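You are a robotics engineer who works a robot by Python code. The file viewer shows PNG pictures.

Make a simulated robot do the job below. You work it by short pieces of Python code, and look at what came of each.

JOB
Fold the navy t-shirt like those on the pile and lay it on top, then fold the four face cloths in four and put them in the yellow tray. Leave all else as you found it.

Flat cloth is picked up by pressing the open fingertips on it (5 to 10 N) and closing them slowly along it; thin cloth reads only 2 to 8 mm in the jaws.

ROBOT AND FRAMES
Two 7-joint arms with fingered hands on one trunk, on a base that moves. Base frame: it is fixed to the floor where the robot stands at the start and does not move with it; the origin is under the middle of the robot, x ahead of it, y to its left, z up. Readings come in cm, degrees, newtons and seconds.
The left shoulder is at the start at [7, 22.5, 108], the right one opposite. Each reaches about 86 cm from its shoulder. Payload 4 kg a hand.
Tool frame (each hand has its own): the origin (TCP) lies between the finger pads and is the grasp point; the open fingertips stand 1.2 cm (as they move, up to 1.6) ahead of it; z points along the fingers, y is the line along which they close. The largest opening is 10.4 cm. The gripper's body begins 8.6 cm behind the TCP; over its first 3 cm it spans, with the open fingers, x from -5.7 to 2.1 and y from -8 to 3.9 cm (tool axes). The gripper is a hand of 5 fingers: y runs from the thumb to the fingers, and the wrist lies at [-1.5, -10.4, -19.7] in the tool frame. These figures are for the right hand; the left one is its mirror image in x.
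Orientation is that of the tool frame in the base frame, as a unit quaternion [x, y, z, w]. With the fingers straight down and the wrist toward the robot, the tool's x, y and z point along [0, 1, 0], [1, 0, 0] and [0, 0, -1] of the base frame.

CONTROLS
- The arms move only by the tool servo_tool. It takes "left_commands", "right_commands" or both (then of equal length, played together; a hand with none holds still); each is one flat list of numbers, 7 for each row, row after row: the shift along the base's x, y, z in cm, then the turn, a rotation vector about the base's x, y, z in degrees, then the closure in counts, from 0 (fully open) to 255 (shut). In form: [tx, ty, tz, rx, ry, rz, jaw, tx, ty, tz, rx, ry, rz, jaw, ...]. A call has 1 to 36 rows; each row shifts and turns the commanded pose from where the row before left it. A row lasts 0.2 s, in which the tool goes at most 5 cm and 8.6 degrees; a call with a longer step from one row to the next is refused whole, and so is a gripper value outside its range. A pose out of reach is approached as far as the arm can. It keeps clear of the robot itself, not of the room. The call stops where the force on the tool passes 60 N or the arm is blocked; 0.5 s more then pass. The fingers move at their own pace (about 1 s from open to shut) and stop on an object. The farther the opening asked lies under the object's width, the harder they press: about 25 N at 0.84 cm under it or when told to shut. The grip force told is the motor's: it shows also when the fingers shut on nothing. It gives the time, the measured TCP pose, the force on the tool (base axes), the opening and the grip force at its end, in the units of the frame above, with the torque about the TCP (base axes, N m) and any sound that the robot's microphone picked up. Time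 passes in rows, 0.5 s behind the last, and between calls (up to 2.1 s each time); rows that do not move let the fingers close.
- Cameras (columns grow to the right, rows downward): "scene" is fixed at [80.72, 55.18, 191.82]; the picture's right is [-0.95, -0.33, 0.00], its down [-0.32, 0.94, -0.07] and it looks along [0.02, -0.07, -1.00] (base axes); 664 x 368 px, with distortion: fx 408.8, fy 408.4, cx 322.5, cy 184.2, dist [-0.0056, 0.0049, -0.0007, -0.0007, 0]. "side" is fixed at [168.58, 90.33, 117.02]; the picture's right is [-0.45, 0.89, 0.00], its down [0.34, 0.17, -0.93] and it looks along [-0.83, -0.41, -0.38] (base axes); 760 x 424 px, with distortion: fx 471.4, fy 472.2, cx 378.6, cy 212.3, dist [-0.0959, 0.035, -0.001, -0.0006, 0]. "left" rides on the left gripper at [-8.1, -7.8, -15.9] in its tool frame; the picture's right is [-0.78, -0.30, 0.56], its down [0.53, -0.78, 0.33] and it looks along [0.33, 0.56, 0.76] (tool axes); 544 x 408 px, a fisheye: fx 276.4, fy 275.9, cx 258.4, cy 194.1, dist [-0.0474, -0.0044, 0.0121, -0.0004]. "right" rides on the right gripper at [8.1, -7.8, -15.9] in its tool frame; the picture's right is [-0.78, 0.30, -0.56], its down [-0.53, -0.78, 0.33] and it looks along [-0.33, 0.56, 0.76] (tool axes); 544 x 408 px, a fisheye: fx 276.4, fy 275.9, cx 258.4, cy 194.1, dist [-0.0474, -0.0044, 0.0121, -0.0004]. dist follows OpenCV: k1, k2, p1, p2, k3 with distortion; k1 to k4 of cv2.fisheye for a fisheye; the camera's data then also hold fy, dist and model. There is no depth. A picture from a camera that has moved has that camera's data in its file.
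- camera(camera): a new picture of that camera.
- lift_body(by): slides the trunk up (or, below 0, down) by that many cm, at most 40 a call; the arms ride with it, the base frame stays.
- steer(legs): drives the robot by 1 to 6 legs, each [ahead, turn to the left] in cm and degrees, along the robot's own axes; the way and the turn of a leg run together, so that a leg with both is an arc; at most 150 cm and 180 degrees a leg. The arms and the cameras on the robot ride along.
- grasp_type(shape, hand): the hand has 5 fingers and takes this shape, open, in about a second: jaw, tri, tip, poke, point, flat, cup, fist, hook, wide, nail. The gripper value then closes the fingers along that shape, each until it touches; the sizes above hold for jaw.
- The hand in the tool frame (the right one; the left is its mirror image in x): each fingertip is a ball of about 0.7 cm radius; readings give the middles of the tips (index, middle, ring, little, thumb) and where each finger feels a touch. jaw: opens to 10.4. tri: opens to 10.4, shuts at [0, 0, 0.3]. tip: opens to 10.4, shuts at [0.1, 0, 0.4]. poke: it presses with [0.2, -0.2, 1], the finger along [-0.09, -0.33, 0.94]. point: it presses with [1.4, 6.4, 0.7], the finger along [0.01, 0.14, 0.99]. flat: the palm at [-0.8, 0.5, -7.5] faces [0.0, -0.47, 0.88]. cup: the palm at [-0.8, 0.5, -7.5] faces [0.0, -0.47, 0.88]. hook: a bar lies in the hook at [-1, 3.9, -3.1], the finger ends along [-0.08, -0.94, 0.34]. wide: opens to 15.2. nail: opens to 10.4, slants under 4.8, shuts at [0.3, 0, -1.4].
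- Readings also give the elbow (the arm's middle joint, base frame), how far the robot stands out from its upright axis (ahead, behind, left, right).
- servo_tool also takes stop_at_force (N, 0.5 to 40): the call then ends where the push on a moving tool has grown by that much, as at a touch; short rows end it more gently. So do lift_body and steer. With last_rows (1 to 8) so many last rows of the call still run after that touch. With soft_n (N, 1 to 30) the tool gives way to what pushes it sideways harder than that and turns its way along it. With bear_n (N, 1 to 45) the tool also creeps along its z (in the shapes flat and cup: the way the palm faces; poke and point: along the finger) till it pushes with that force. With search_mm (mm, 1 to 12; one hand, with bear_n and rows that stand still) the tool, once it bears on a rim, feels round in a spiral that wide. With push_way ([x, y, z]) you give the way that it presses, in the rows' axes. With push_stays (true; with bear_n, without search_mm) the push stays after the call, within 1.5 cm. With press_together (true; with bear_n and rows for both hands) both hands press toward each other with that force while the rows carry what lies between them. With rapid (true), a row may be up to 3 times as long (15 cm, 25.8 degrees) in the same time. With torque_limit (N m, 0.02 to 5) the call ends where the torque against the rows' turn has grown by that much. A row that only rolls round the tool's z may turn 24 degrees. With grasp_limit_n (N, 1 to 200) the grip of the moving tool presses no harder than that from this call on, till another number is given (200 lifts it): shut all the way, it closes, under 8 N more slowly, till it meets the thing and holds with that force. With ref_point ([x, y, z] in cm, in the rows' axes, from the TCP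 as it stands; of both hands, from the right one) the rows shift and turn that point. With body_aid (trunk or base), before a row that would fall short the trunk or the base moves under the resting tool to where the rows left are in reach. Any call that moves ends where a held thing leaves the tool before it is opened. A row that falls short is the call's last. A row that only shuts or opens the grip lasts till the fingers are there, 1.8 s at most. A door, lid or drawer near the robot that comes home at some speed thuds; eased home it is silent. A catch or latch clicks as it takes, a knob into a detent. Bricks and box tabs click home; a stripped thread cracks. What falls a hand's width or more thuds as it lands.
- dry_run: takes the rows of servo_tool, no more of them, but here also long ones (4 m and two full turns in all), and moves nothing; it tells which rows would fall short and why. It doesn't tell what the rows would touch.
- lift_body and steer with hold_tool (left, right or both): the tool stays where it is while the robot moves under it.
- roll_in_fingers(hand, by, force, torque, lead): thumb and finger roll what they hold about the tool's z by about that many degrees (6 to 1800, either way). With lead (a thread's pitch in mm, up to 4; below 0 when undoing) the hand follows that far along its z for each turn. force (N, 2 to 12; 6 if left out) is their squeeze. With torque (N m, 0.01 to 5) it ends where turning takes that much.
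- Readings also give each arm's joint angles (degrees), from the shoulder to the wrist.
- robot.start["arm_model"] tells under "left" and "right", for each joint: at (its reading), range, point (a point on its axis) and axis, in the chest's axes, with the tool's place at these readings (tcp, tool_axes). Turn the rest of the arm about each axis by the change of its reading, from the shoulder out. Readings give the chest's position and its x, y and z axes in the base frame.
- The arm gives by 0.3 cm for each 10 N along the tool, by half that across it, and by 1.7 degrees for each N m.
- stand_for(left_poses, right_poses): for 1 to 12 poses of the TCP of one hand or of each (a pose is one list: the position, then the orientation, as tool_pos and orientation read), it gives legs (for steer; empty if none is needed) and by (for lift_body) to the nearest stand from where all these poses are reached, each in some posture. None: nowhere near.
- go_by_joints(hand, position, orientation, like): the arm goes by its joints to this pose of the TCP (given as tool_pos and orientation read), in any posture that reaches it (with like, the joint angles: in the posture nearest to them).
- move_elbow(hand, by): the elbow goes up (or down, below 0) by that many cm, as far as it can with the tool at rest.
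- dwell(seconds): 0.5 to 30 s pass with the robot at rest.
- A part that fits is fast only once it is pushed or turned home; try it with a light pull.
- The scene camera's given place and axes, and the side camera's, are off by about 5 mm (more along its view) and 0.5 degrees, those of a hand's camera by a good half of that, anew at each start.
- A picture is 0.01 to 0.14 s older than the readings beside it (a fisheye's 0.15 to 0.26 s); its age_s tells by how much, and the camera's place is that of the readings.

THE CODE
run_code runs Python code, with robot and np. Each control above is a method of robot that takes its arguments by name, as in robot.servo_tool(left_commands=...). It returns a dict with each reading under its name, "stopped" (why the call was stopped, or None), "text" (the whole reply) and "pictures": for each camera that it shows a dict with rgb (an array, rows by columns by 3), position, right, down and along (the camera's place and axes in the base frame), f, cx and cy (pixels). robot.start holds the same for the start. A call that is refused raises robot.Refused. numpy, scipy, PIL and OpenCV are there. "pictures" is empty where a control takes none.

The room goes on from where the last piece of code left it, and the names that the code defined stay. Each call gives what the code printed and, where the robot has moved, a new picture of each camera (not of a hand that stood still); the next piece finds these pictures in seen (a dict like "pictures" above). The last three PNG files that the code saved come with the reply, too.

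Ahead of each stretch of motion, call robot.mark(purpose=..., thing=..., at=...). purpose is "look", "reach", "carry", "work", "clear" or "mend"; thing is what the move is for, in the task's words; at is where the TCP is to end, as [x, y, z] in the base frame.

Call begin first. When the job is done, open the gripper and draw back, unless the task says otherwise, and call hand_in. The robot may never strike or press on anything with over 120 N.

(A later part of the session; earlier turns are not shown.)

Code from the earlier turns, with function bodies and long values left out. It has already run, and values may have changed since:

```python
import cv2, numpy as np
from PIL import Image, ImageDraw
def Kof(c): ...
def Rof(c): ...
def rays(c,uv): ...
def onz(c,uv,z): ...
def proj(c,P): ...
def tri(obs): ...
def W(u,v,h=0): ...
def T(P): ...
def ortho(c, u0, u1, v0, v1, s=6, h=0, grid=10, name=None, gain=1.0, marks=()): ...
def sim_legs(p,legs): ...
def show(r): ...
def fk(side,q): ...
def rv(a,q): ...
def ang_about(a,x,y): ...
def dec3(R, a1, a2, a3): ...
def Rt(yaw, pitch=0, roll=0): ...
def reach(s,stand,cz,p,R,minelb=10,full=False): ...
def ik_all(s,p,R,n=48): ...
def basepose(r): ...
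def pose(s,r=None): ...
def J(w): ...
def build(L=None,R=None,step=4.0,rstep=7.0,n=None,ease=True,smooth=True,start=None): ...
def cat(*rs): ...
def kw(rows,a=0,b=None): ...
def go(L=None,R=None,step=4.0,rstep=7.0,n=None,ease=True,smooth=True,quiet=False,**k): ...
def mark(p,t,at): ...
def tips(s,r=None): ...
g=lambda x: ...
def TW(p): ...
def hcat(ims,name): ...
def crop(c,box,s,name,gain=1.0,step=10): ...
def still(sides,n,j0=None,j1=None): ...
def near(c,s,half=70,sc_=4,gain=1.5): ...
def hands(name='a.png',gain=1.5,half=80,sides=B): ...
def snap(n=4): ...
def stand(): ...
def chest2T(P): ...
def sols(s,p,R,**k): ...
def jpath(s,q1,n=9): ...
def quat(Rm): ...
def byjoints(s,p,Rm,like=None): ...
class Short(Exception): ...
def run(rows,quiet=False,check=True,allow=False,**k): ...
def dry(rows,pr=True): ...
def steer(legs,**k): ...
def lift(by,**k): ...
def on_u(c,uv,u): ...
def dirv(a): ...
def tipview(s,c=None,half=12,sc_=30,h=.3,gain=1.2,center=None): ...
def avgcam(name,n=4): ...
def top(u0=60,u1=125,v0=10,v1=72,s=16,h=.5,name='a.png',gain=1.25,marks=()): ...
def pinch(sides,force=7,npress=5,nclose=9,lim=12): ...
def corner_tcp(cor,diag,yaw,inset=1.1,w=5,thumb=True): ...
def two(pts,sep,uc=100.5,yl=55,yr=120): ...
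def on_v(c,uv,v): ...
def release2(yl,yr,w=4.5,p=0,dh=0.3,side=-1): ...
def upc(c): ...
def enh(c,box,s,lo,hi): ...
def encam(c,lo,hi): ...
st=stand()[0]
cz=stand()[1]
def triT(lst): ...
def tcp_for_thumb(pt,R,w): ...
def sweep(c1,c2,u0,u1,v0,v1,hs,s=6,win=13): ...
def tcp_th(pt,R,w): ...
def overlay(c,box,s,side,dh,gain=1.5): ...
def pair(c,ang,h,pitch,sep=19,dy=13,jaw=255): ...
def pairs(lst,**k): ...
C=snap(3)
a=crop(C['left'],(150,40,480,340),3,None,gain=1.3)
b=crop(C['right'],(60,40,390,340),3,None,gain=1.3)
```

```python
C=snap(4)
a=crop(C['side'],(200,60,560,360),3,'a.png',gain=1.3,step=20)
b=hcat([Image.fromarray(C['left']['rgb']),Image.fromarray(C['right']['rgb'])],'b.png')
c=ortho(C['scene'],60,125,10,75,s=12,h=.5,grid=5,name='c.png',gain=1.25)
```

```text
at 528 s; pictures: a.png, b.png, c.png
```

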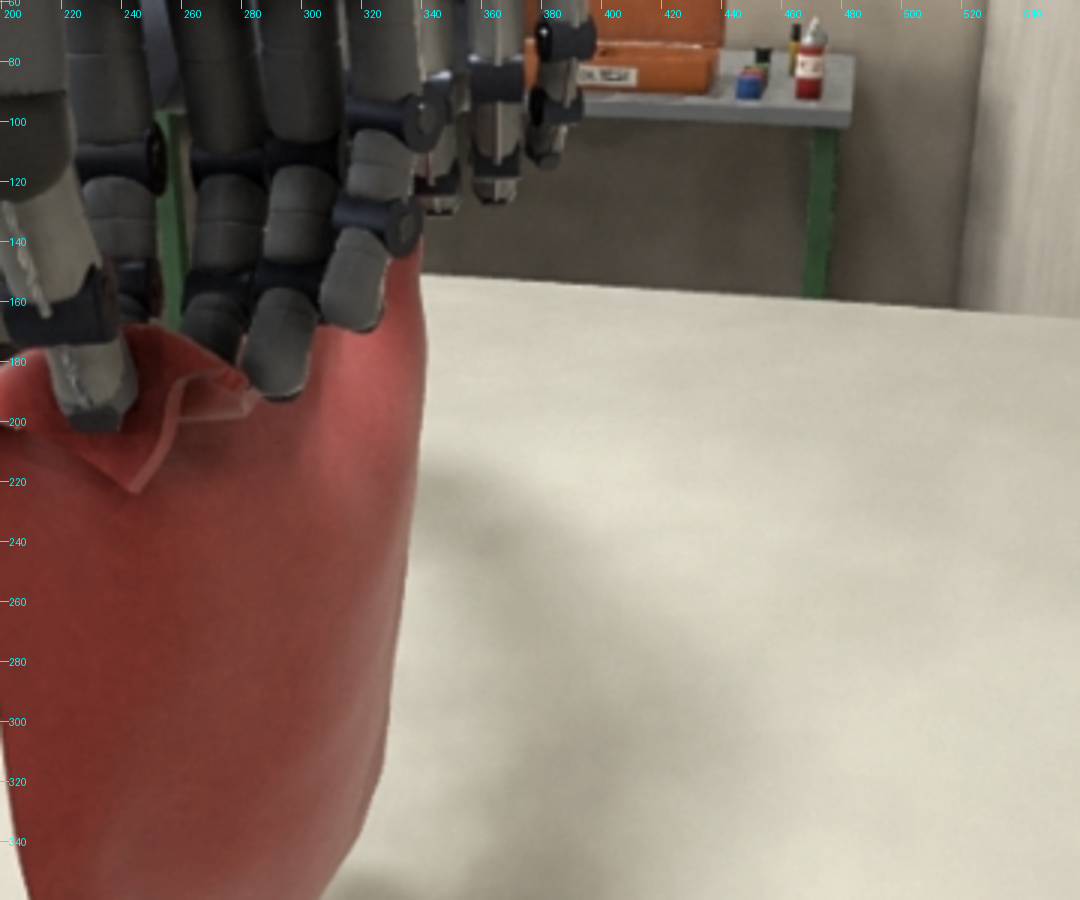

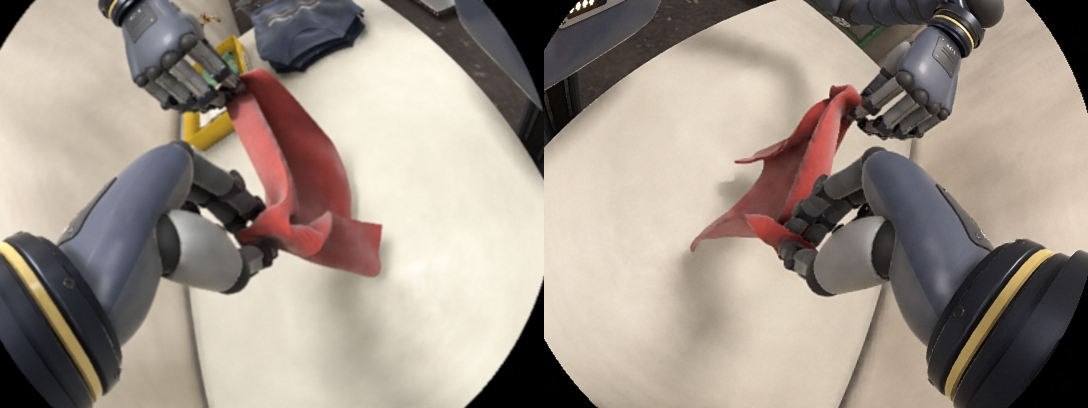

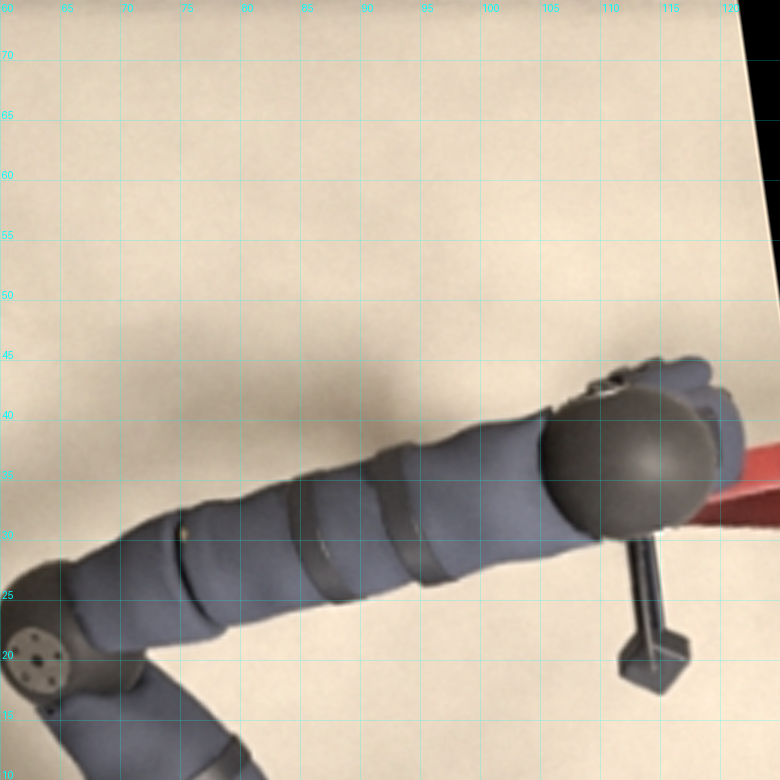

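```python
a=crop(C['left'],(210,50,410,300),4,None,gain=1.1,step=20)
b=crop(C['right'],(130,60,330,310),4,None,gain=1.1,step=20)
hcat([a,b],'a.png')
Image.fromarray(C['side']['rgb']).resize((1520,848)).save('b.png')
```

```text
at 528 s; pictures: a.png, b.png
```

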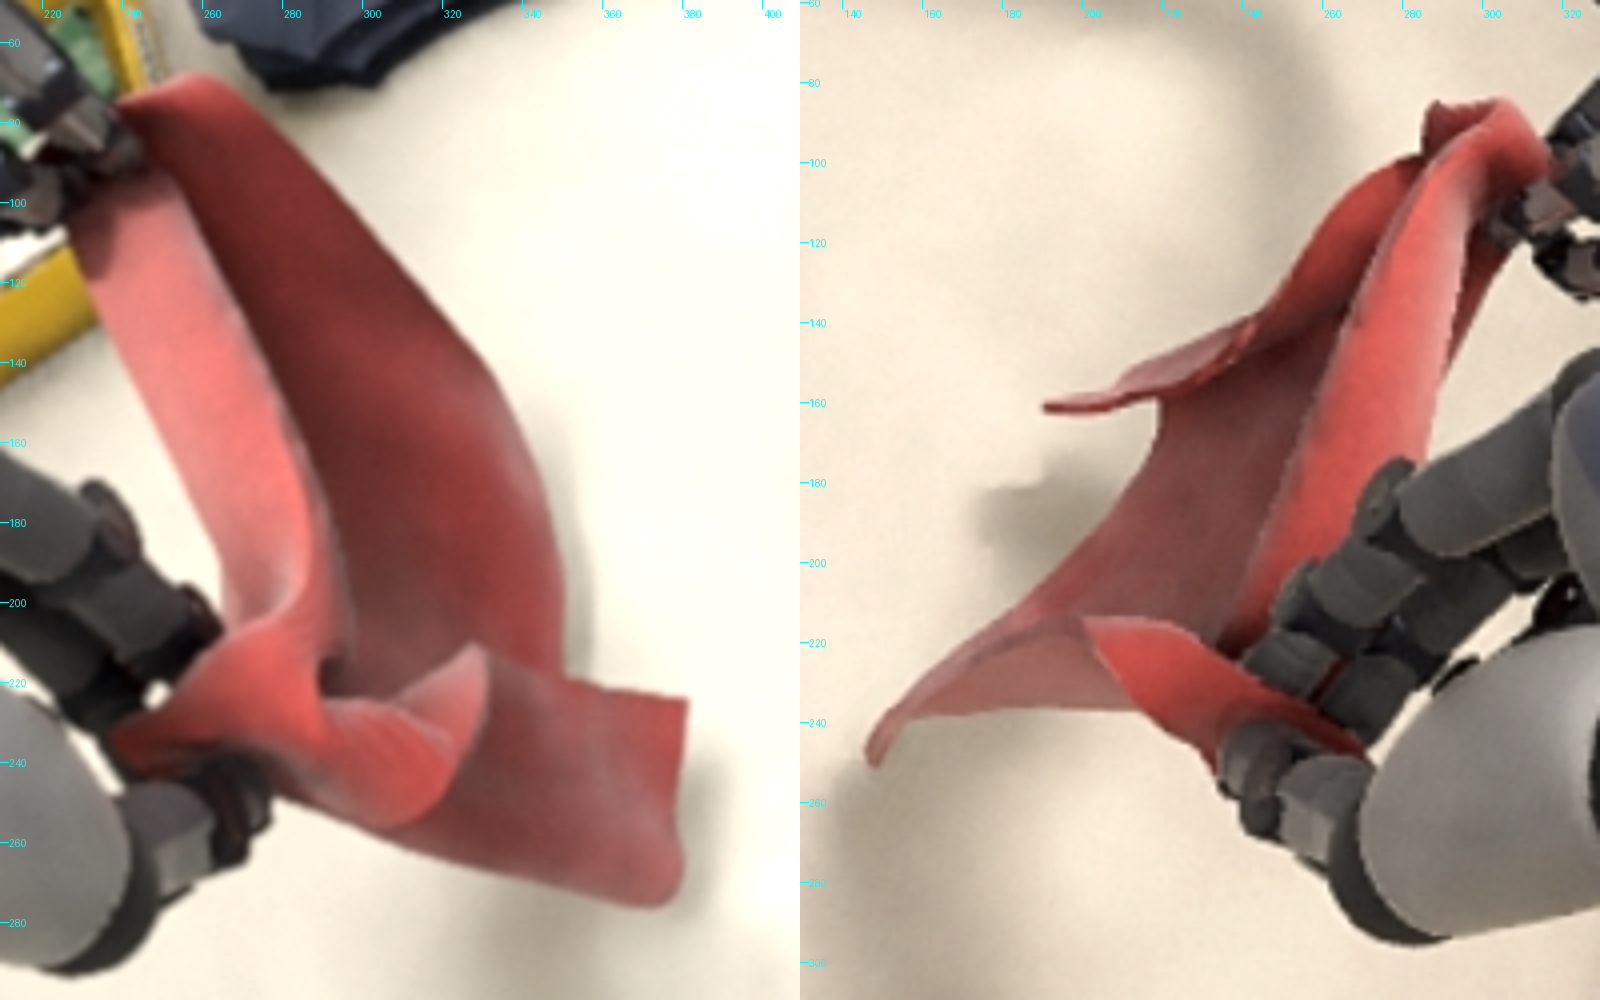

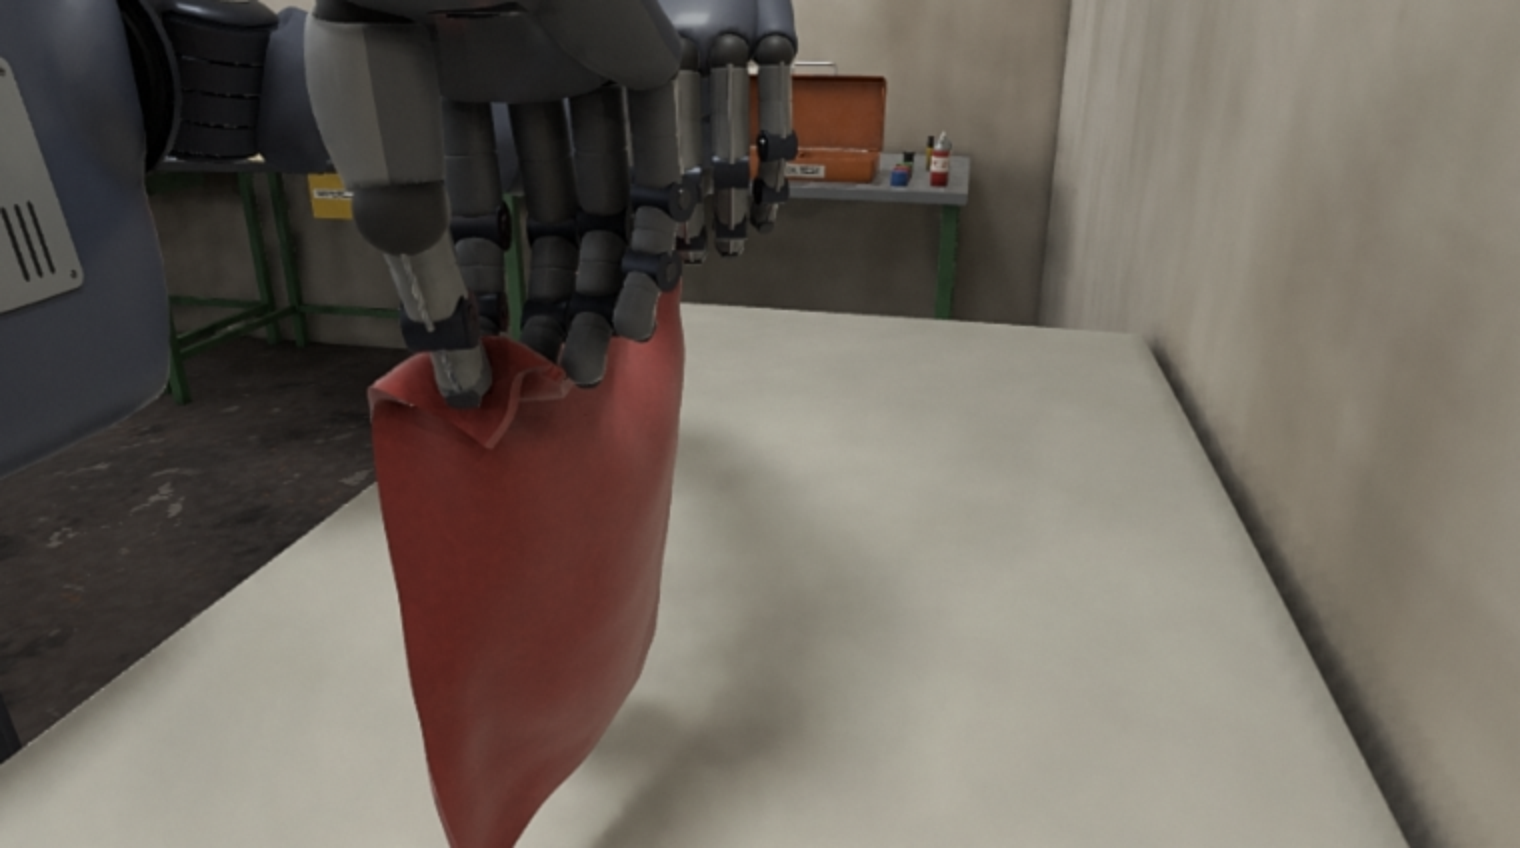

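```python
mark('work','red face cloth',(109.3,60,2.8))
pts=[(39,24.5),(43,20),(48,14.5)]
go(L=[((91,v,h),Rt(8,0)) for v,h in pts],R=[((109.3,v,h),Rt(183,0)) for v,h in pts],step=2.2)
C=snap(3)
hcat([crop(C['left'],(150,20,450,330),3,None,gain=1.1,step=20),crop(C['right'],(80,20,380,330),3,None,gain=1.1,step=20)],'a.png')
```

```text
t 530.8 stopped None base [100.72  -6.71  89.85] chest z 115.9
  left uvh [90.99 48.   14.44] F [-0.5, -0.4, 0.0] w 0.77 gf 12.1 q [60.2, 32.3, -47.4, 90.9, 85.1, -83.5, -35.0] elb [61.95 25.9  22.7 ]
  right uvh [109.34  48.01  14.45] F [2.8, 0.6, 0.2] w 1.08 gf 12.6 q [79.4, 35.7, -76.5, 84.7, 107.9, -70.8, -48.9] elb [140.99  27.66  31.1 ]
at 531 s; pictures: scene, right, left, side, a.png
```

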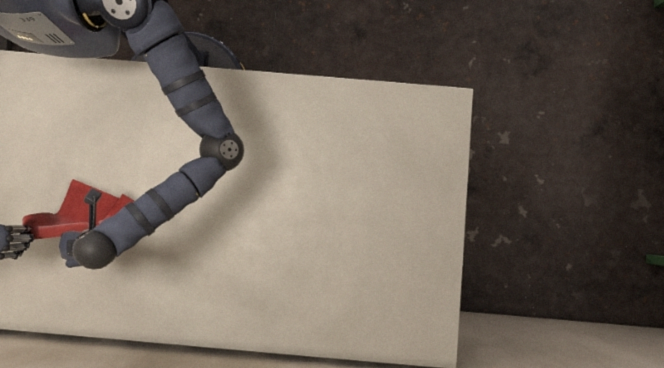

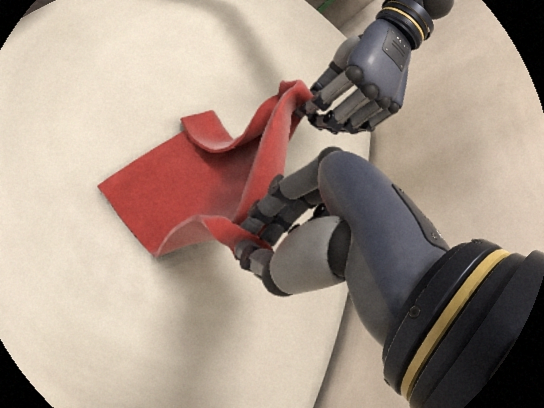

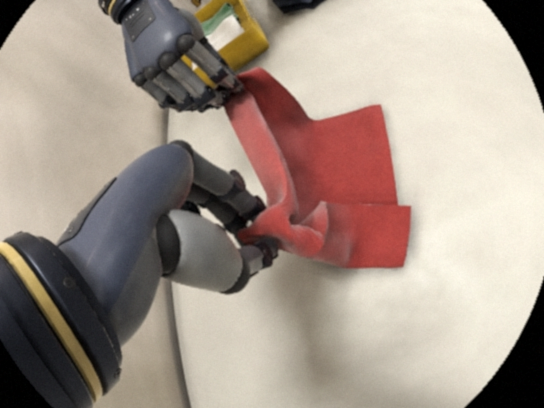

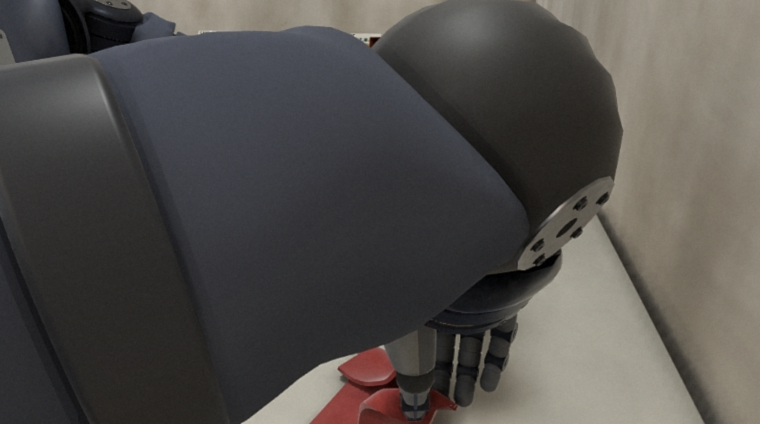

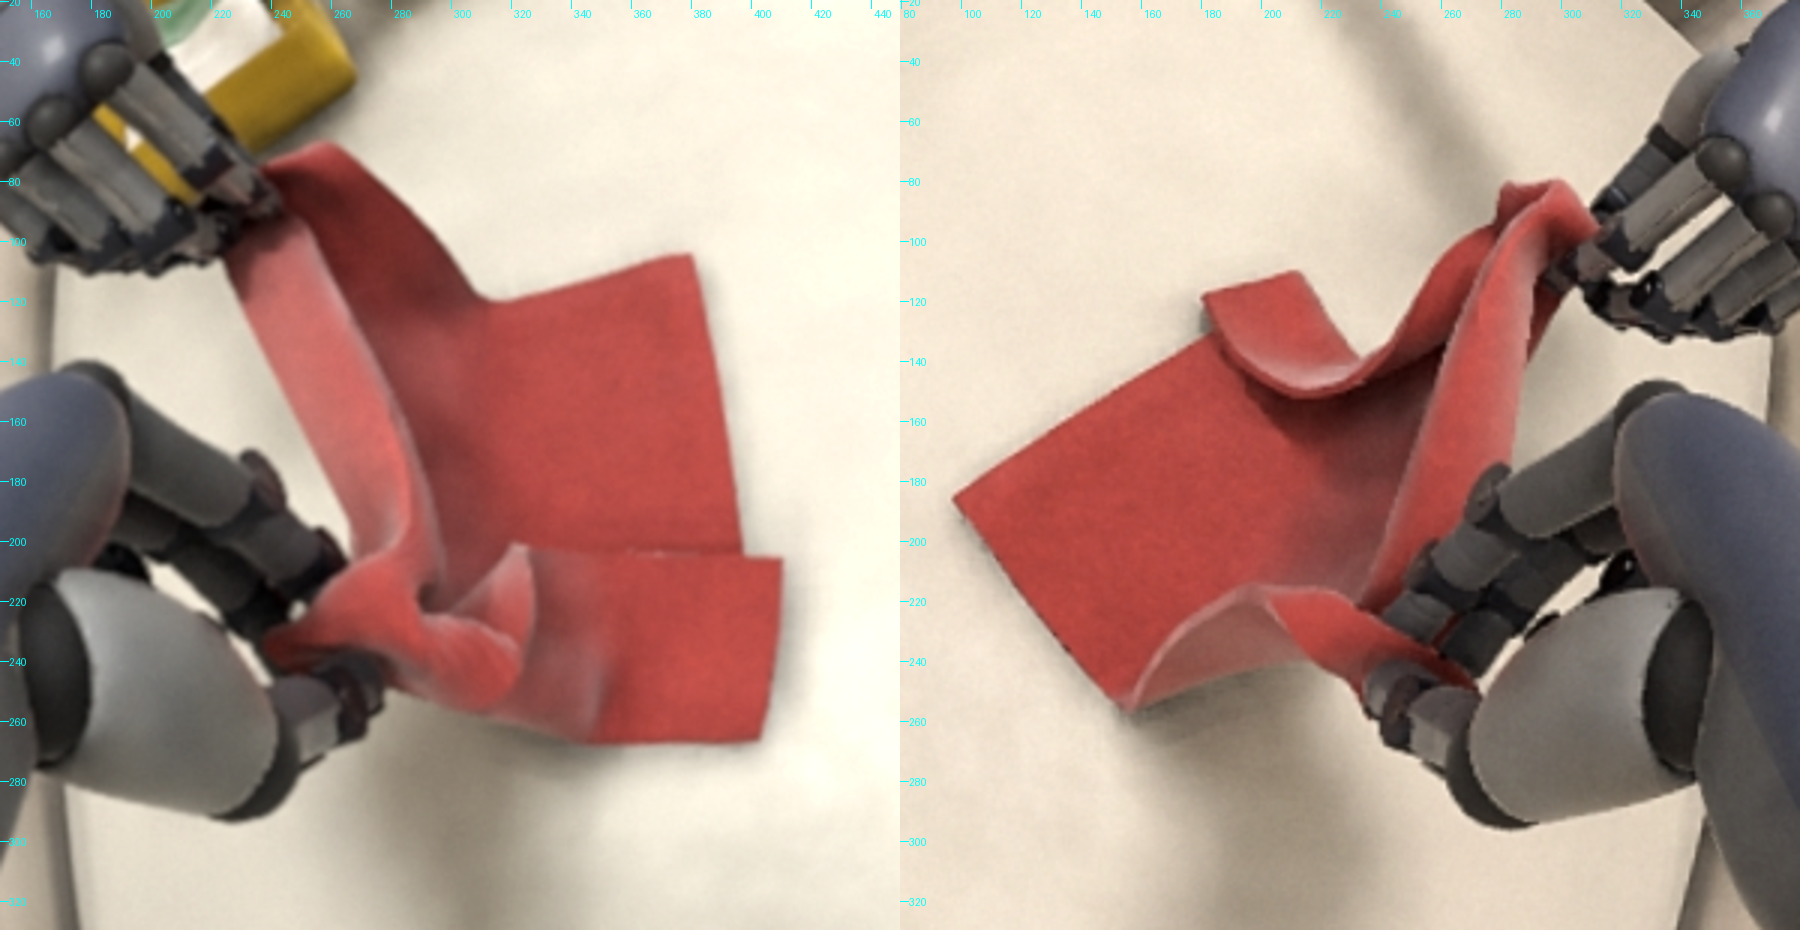

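```python
print('RB',triT([(C['left'],(380,105)),(C['right'],(97,185))]))
print('wing corner',triT([(C['left'],(410,206)),(C['right'],(181,118))]))
print('wing fold end',triT([(C['left'],(402,266)),(C['right'],(212,110))]))
print('right edge touch',triT([(C['left'],(313,120)),(C['right'],(155,256))]))
print('wing curl',triT([(C['left'],(323,201)),(C['right'],(232,143))]))
a=ortho(C['left'],75,120,25,65,s=18,h=.5,grid=5,name=None); b=ortho(C['right'],75,120,25,65,s=18,h=.5,grid=5,name=None)
hcat([a,b],'a.png')
```

```text
RB (array([107.33,  34.15,   0.48]), [0.12, 0.12])
wing corner (array([92.97, 37.06,  1.32]), [0.16, 0.16])
wing fold end (array([87.45, 39.97,  0.66]), [0.09, 0.09])
right edge touch (array([110.25,  43.83,   0.95]), [0.35, 0.35])
wing curl (array([95.62, 44.55,  6.54]), [0.27, 0.27])
at 531 s; pictures: a.png
```

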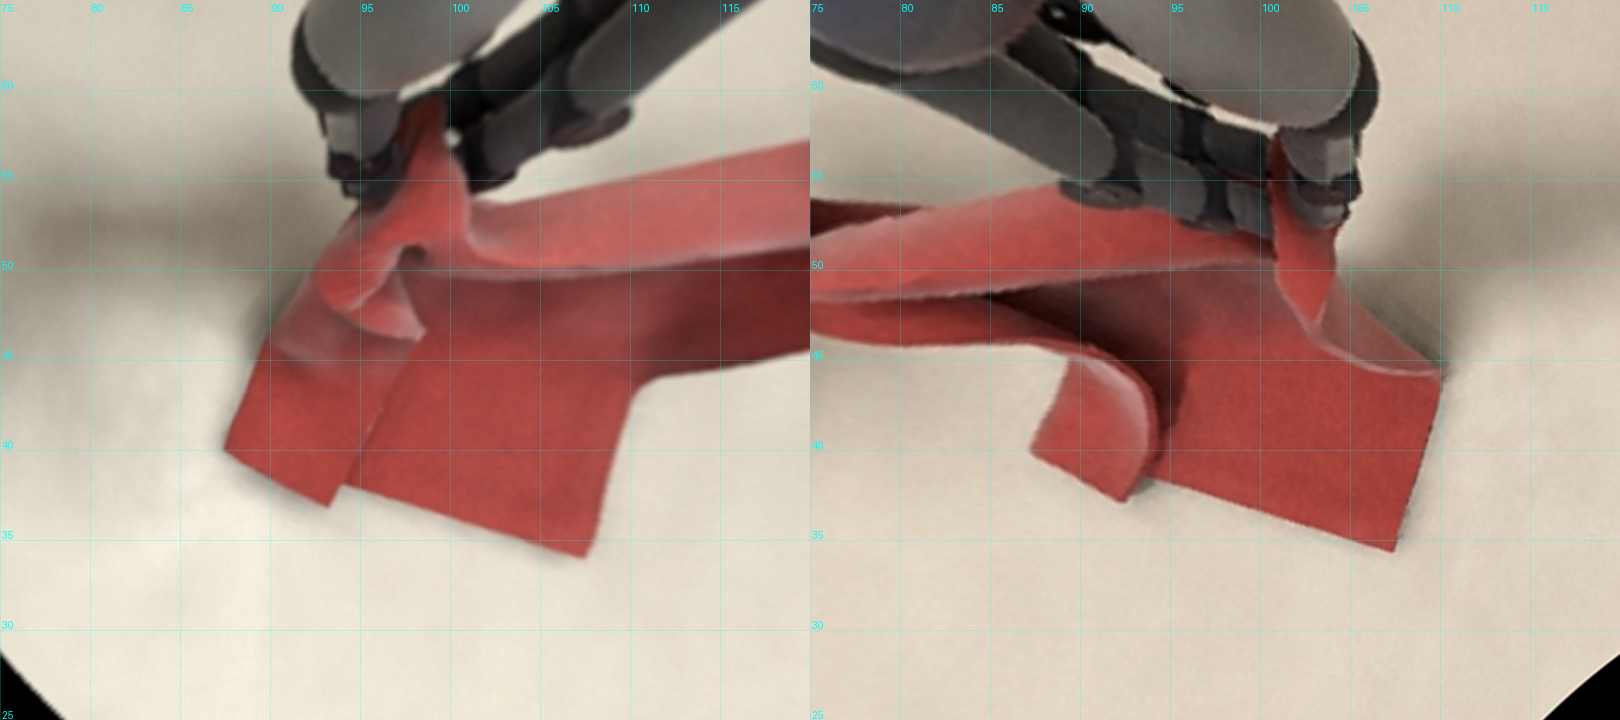

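```python
Lw=[((92.4,55,9.5),Rt(3,0)),((93.7,59.8,5.8),Rt(0,0)),((94.3,62.3,3.2),Rt(-2,0))]
Rw=[((110.6,52.3,9.8),Rt(178,0)),((111.5,55.6,5.9),Rt(174,0)),((112.0,57.6,3.2),Rt(171,0))]
for (p,R),(q,Q) in zip(Lw,Rw): print(reach('left',st,cz,p,R),reach('right',st,cz,q,Q),np.linalg.norm(np.array(p)-q))
go(L=Lw,R=Rw,step=2.0)
C=snap(3)
hcat([crop(C['left'],(170,20,470,330),3,None,gain=1.1,step=20),crop(C['right'],(40,20,340,330),3,None,gain=1.1,step=20)],'a.png')
a=ortho(C['left'],78,123,28,72,s=18,h=.5,grid=5,name=None); b=ortho(C['right'],78,123,28,72,s=18,h=.5,grid=5,name=None)
hcat([a,b],'b.png')
```

```text
50 49 18.40163036255211
34 52 18.289067772852718
-1 49 18.31338308450954
Traceback (most recent call last):
  File "code175", line 4, in <module>
    go(L=Lw,R=Rw,step=2.0)
    ~~^^^^^^^^^^^^^^^^^^^^
  File "code12", line 62, in go
    def go(L=None,R=None,step=4.0,rstep=7.0,n=None,ease=True,smooth=True,quiet=False,**k): return run(build(L,R,step,rstep,n,ease,smooth),quiet=quiet,**k)
                                                                                                  ~~~^^^^^^^^^^^^^^^^^^^^^^^^^^^^^^^^^^^^^^^^^^^^^^^^^^^^^
  File "code28", line 9, in run
    raise Short(d['text'])
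Short: left hand would fall short: row 10, 11 (row 10: the arm is stretched; short by 0.5 cm and 0.0 degrees; the last pose is in reach with the trunk moved by -10.0 cm; with body_aid the robot looks for a place from which the rows are in reach)
left fingertips at the last pose, as now bent (base frame): [[130.3, 92.4, 83.0], [129.5, 94.0, 83.2], [128.9, 95.5, 83.4], [128.7, 97.0, 84.6], [128.4, 92.4, 83.3]]
right fingertips at the last pose, as now bent (base frame): [[146.2, 91.8, 83.1], [145.9, 93.5, 83.1], [146.2, 95.2, 83.3], [145.9, 96.7, 84.6], [147.9, 92.2, 83.3]]
at 531 s; pictures: scene, side
```

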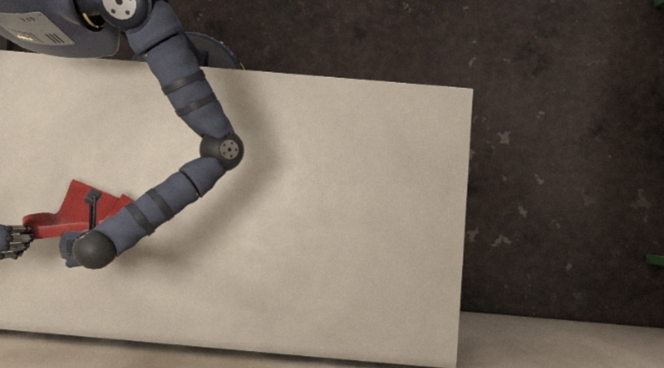

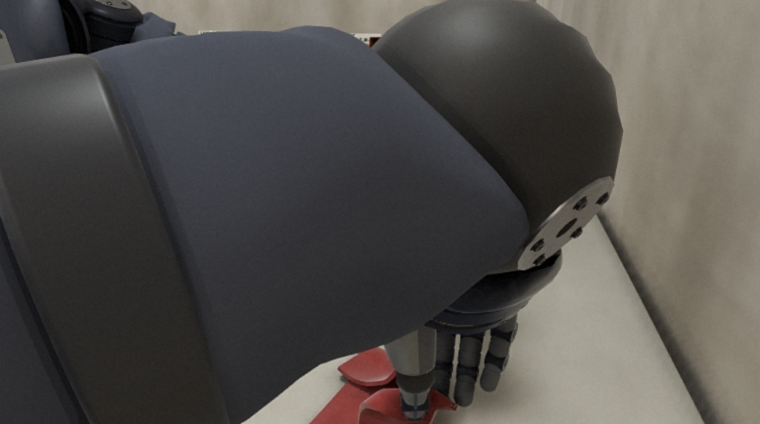

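```python
Lw=[((92.4,55,9.5),Rt(8,0,2)),((93.7,59.8,5.8),Rt(8,0,4)),((94.3,62.3,3.2),Rt(8,0,6))]
for (p,R),(q,Q) in zip(Lw,Rw): print(reach('left',st,cz,p,R),reach('right',st,cz,q,Q),np.linalg.norm(np.array(p)-q))
go(L=Lw,R=Rw,step=2.0)
C=snap(3)
hcat([crop(C['left'],(170,20,470,330),3,None,gain=1.1,step=20),crop(C['right'],(40,20,340,330),3,None,gain=1.1,step=20)],'a.png')
a=ortho(C['left'],78,123,28,72,s=18,h=.5,grid=5,name=None); b=ortho(C['right'],78,123,28,72,s=18,h=.5,grid=5,name=None)
hcat([a,b],'b.png')
```

```text
53 49 18.40163036255211
43 52 18.289067772852718
37 49 18.31338308450954
t 533.7 stopped None base [100.7   -6.71  89.85] chest z 115.91
  left uvh [94.31 62.31  3.3 ] F [0.4, -1.1, 0.0] w 0.77 gf 11.7 q [65.8, 9.6, -50.2, 39.7, 79.4, -70.0, -68.1] elb [74.33 30.81 23.5 ]
  right uvh [111.97  57.61   3.21] F [3.0, 0.9, 0.2] w 1.08 gf 12.0 q [71.7, 25.1, -77.2, 54.7, 106.1, -63.7, -61.9] elb [135.57  29.44  26.6 ]
at 534 s; pictures: scene, right, left, side, a.png, b.png
```

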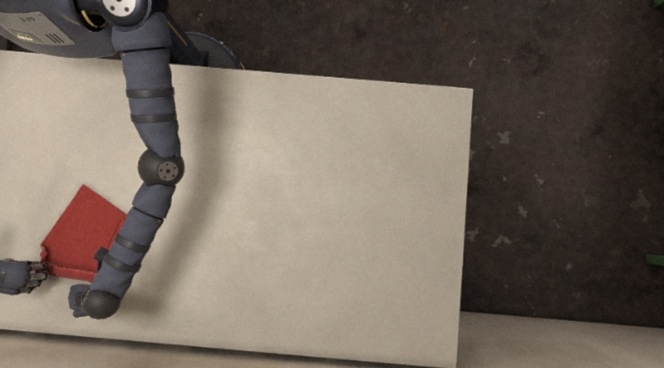

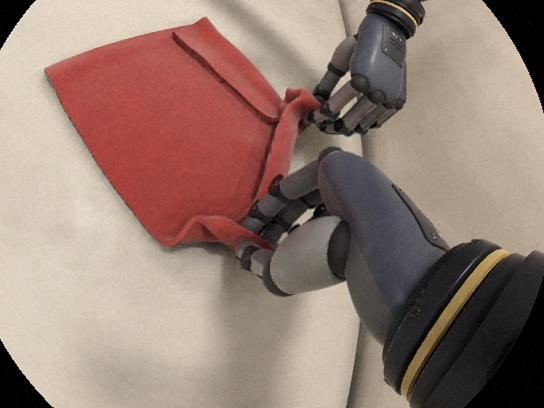

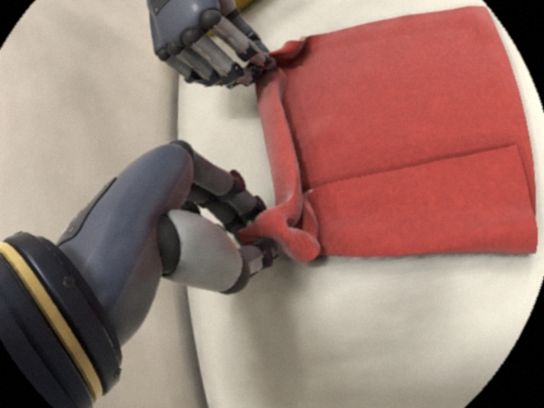

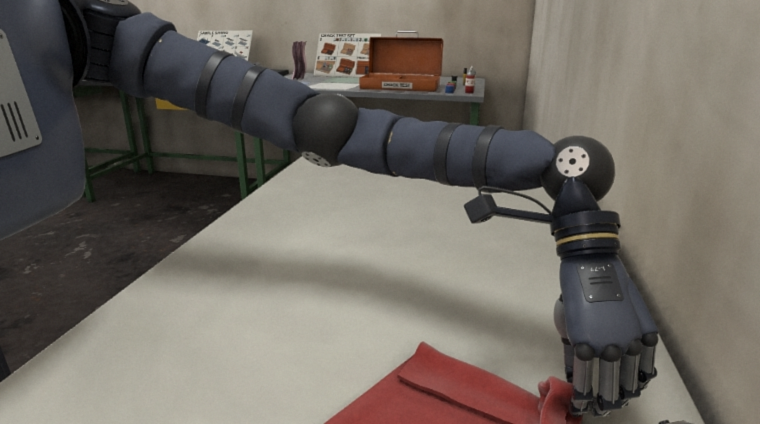

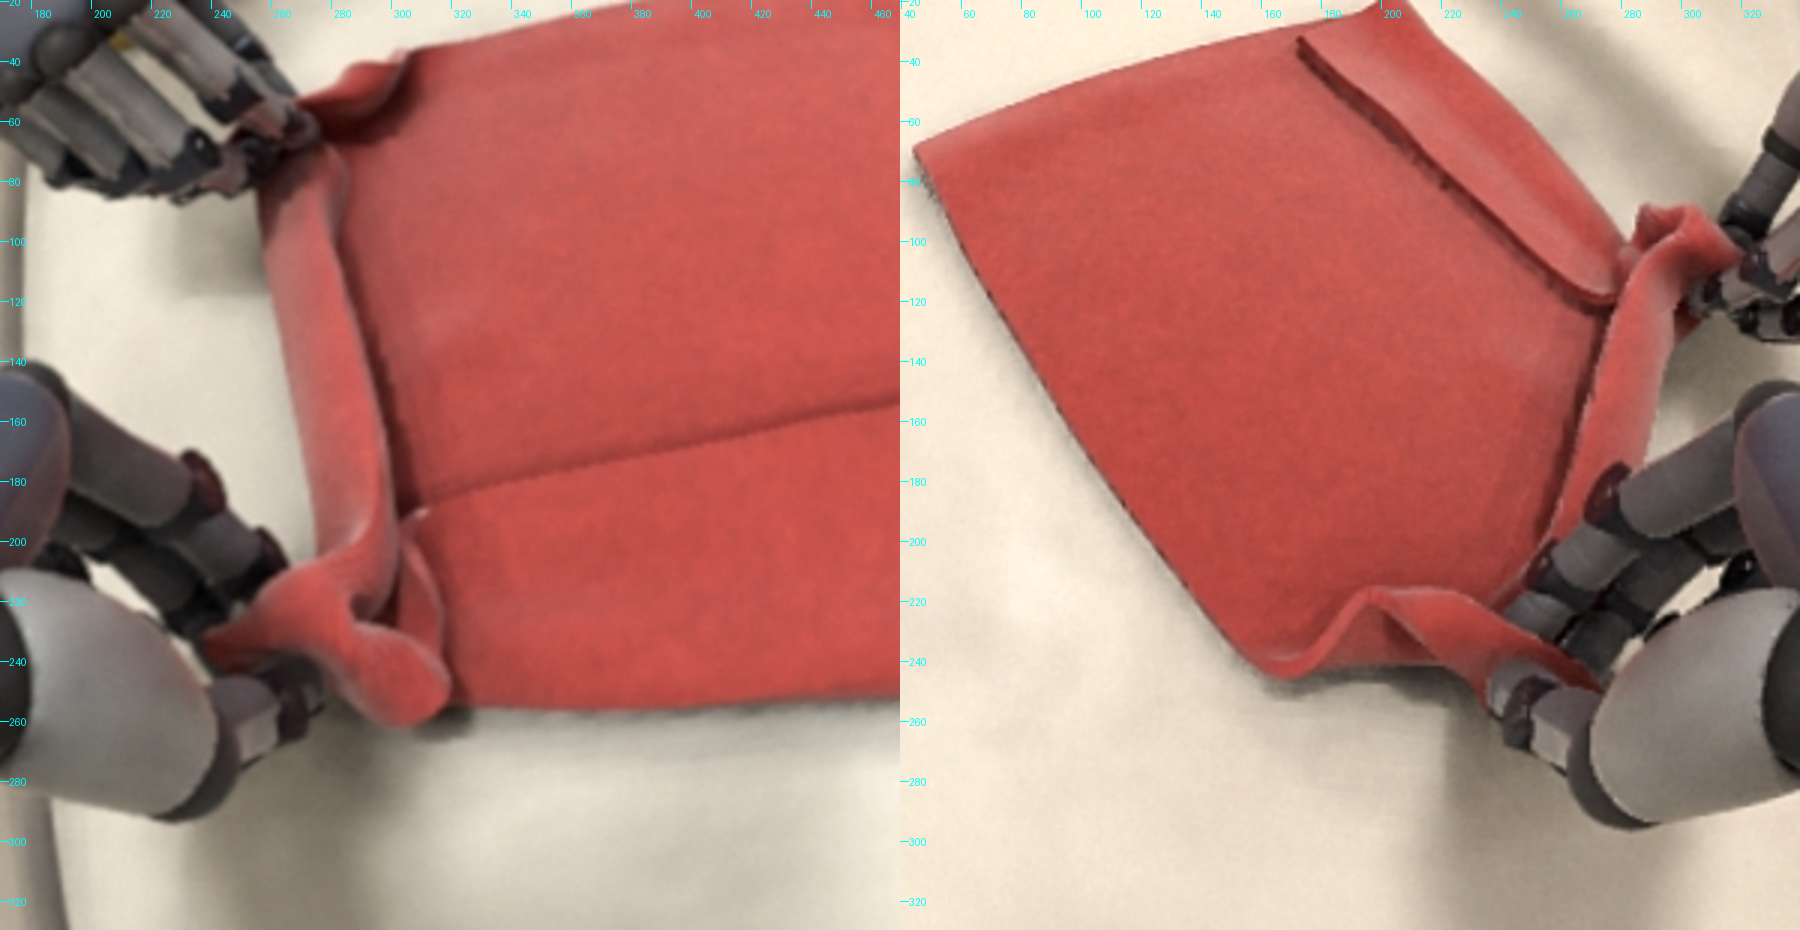

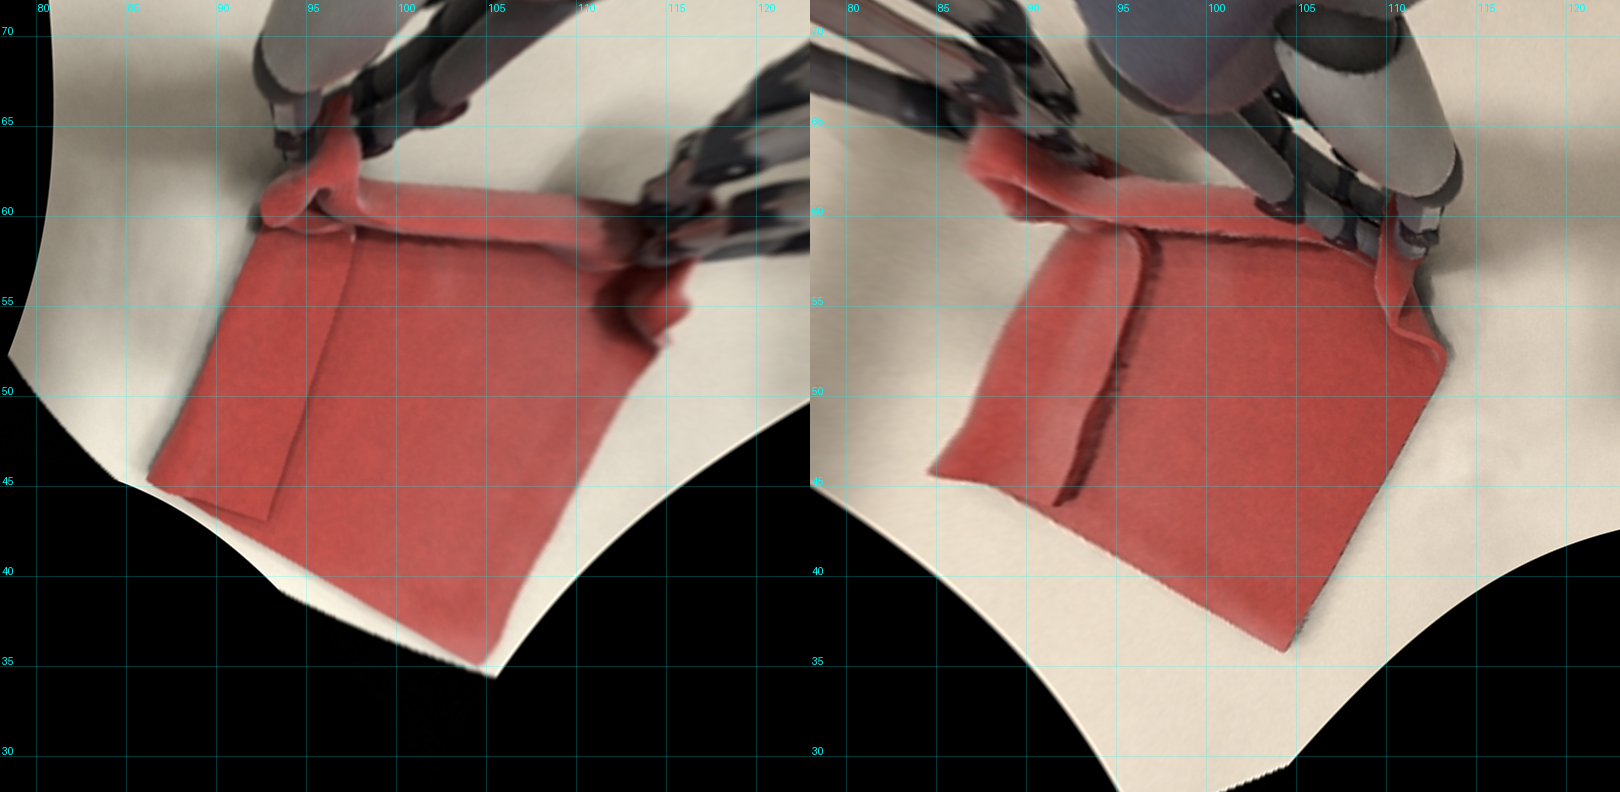

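```python
mark('work','red face cloth',(113.5,57.6,2.3))
go(R=[((112.3,57.7,2.4),Rt(174,0),255),((113.7,57.6,2.3),Rt(176,0),J(4))],n=7,ease=False)
C=snap(3)
hcat([crop(C['left'],(200,10,380,290),4,None,gain=1.1,step=20),crop(C['right'],(130,70,350,310),4,None,gain=1.1,step=20)],'a.png')
```

```text
t 535.5 stopped None base [100.74  -6.72  89.85] chest z 115.91
  left uvh [94.3  62.29  3.3 ] F [-1.0, -2.0, 0.2] w 0.77 gf 12.2 q [65.7, 9.7, -50.2, 39.9, 79.3, -69.9, -68.0] elb [74.3  30.71 23.5 ]
  right uvh [113.77  57.58   2.37] F [1.1, 1.3, -0.1] w 3.77 gf 0.0 q [70.9, 24.3, -75.7, 49.9, 107.6, -68.1, -70.7] elb [135.18  29.54  26.2 ]
at 535 s; pictures: scene, right, side, a.png
```

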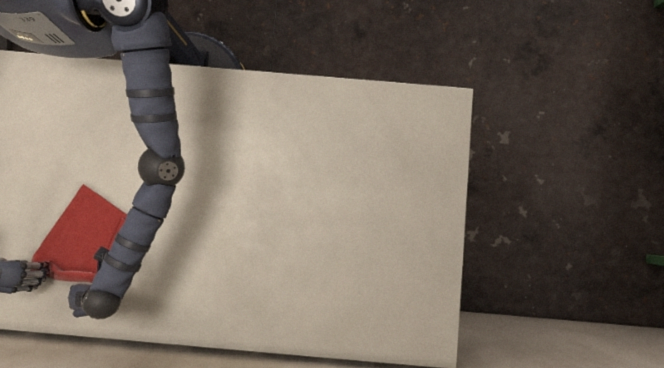

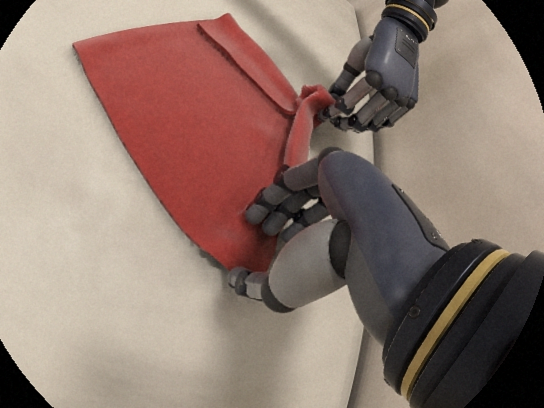

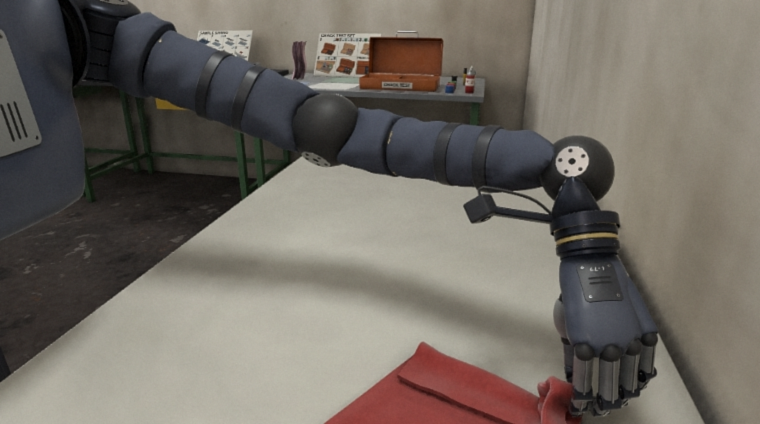

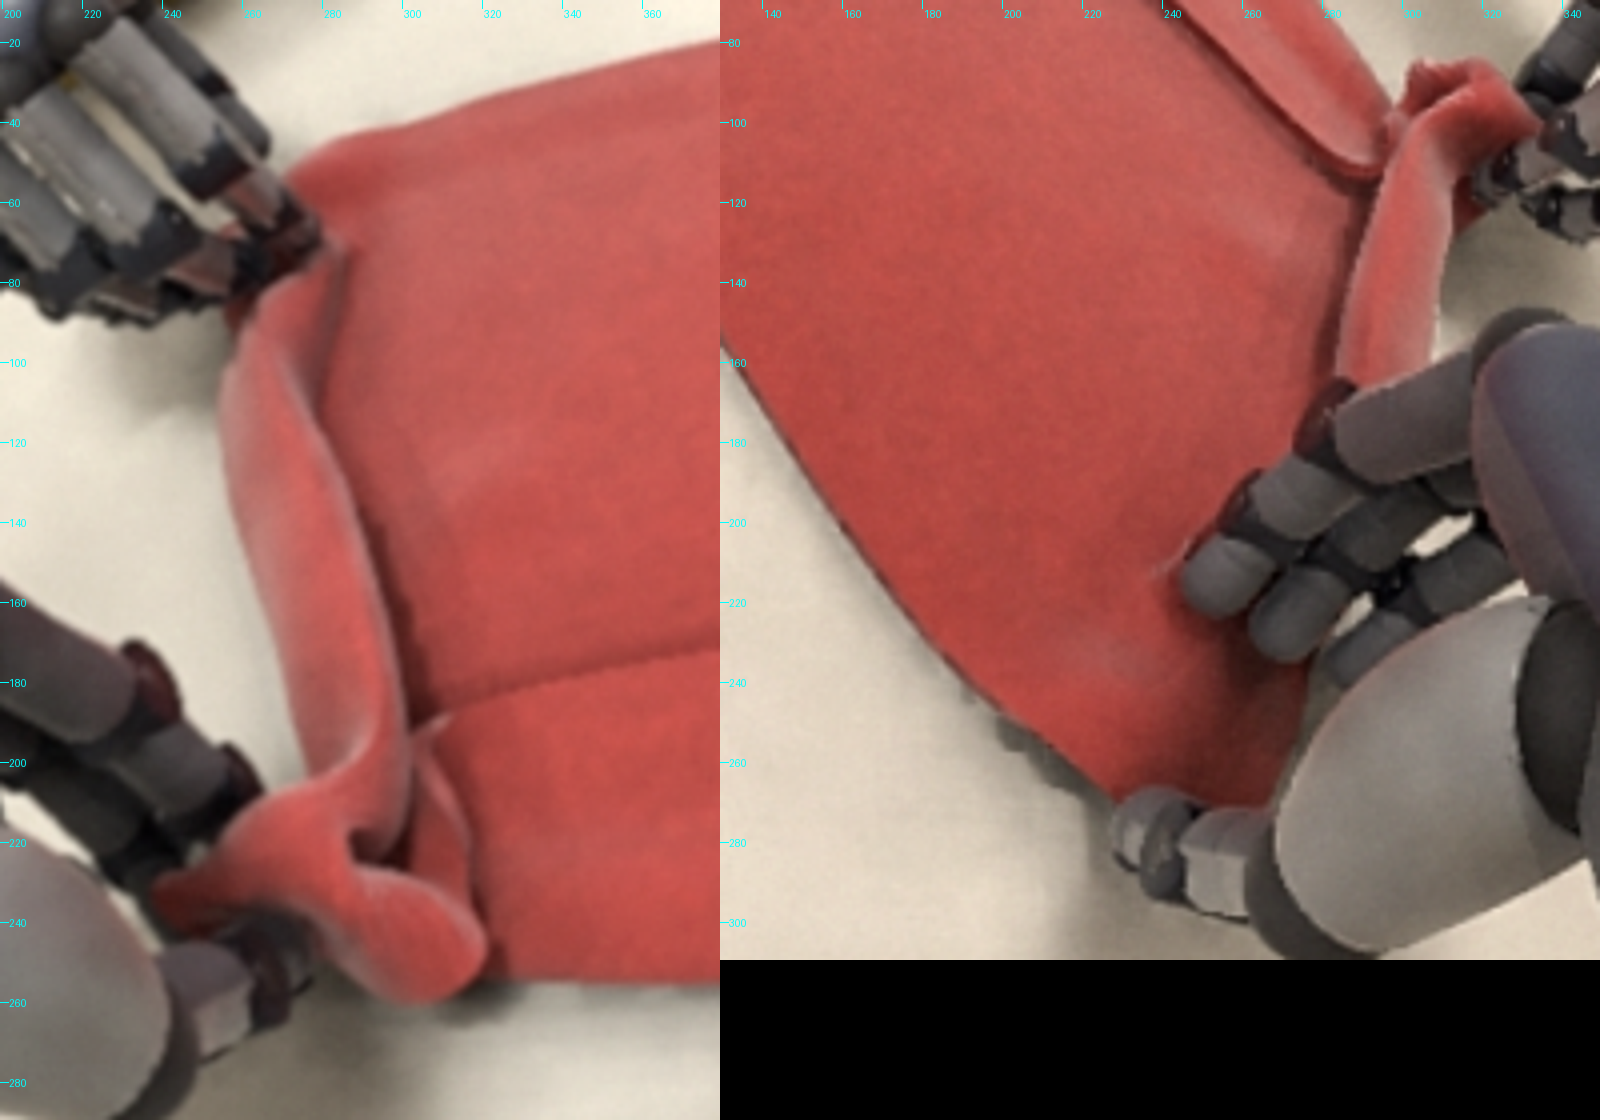

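```python
mark('clear','red face cloth',(115,54,10))
go(L=[((94.2,62.6,2.6),Rt(8,0,6),255),((93.6,62.6,2.6),Rt(8,0,6),J(4.5))],R=[((115.5,58.2,2.6),Rt(176,0),J(4)),((116,57,7),Rt(176,0),J(4))],n=7,ease=False)
C=snap(3)
hcat([crop(C['left'],(200,60,400,300),4,None,gain=1.1,step=20),crop(C['right'],(200,40,400,280),4,None,gain=1.1,step=20)],'a.png')
```

```text
t 537.4 stopped None base [100.73  -6.72  89.85] chest z 115.82
  left uvh [93.65 62.62  2.55] F [-1.3, -2.4, 0.1] w 4.01 gf 0.1 q [65.9, 9.2, -49.7, 37.1, 79.7, -69.7, -70.5] elb [74.55 30.86 23.51]
  right uvh [115.99  56.96   7.05] F [2.1, 0.2, -0.7] w 3.94 gf 0.0 q [74.8, 29.7, -76.0, 56.5, 109.2, -71.1, -67.0] elb [137.99  28.83  28.4 ]
at 537 s; pictures: scene, right, left, side, a.png
```

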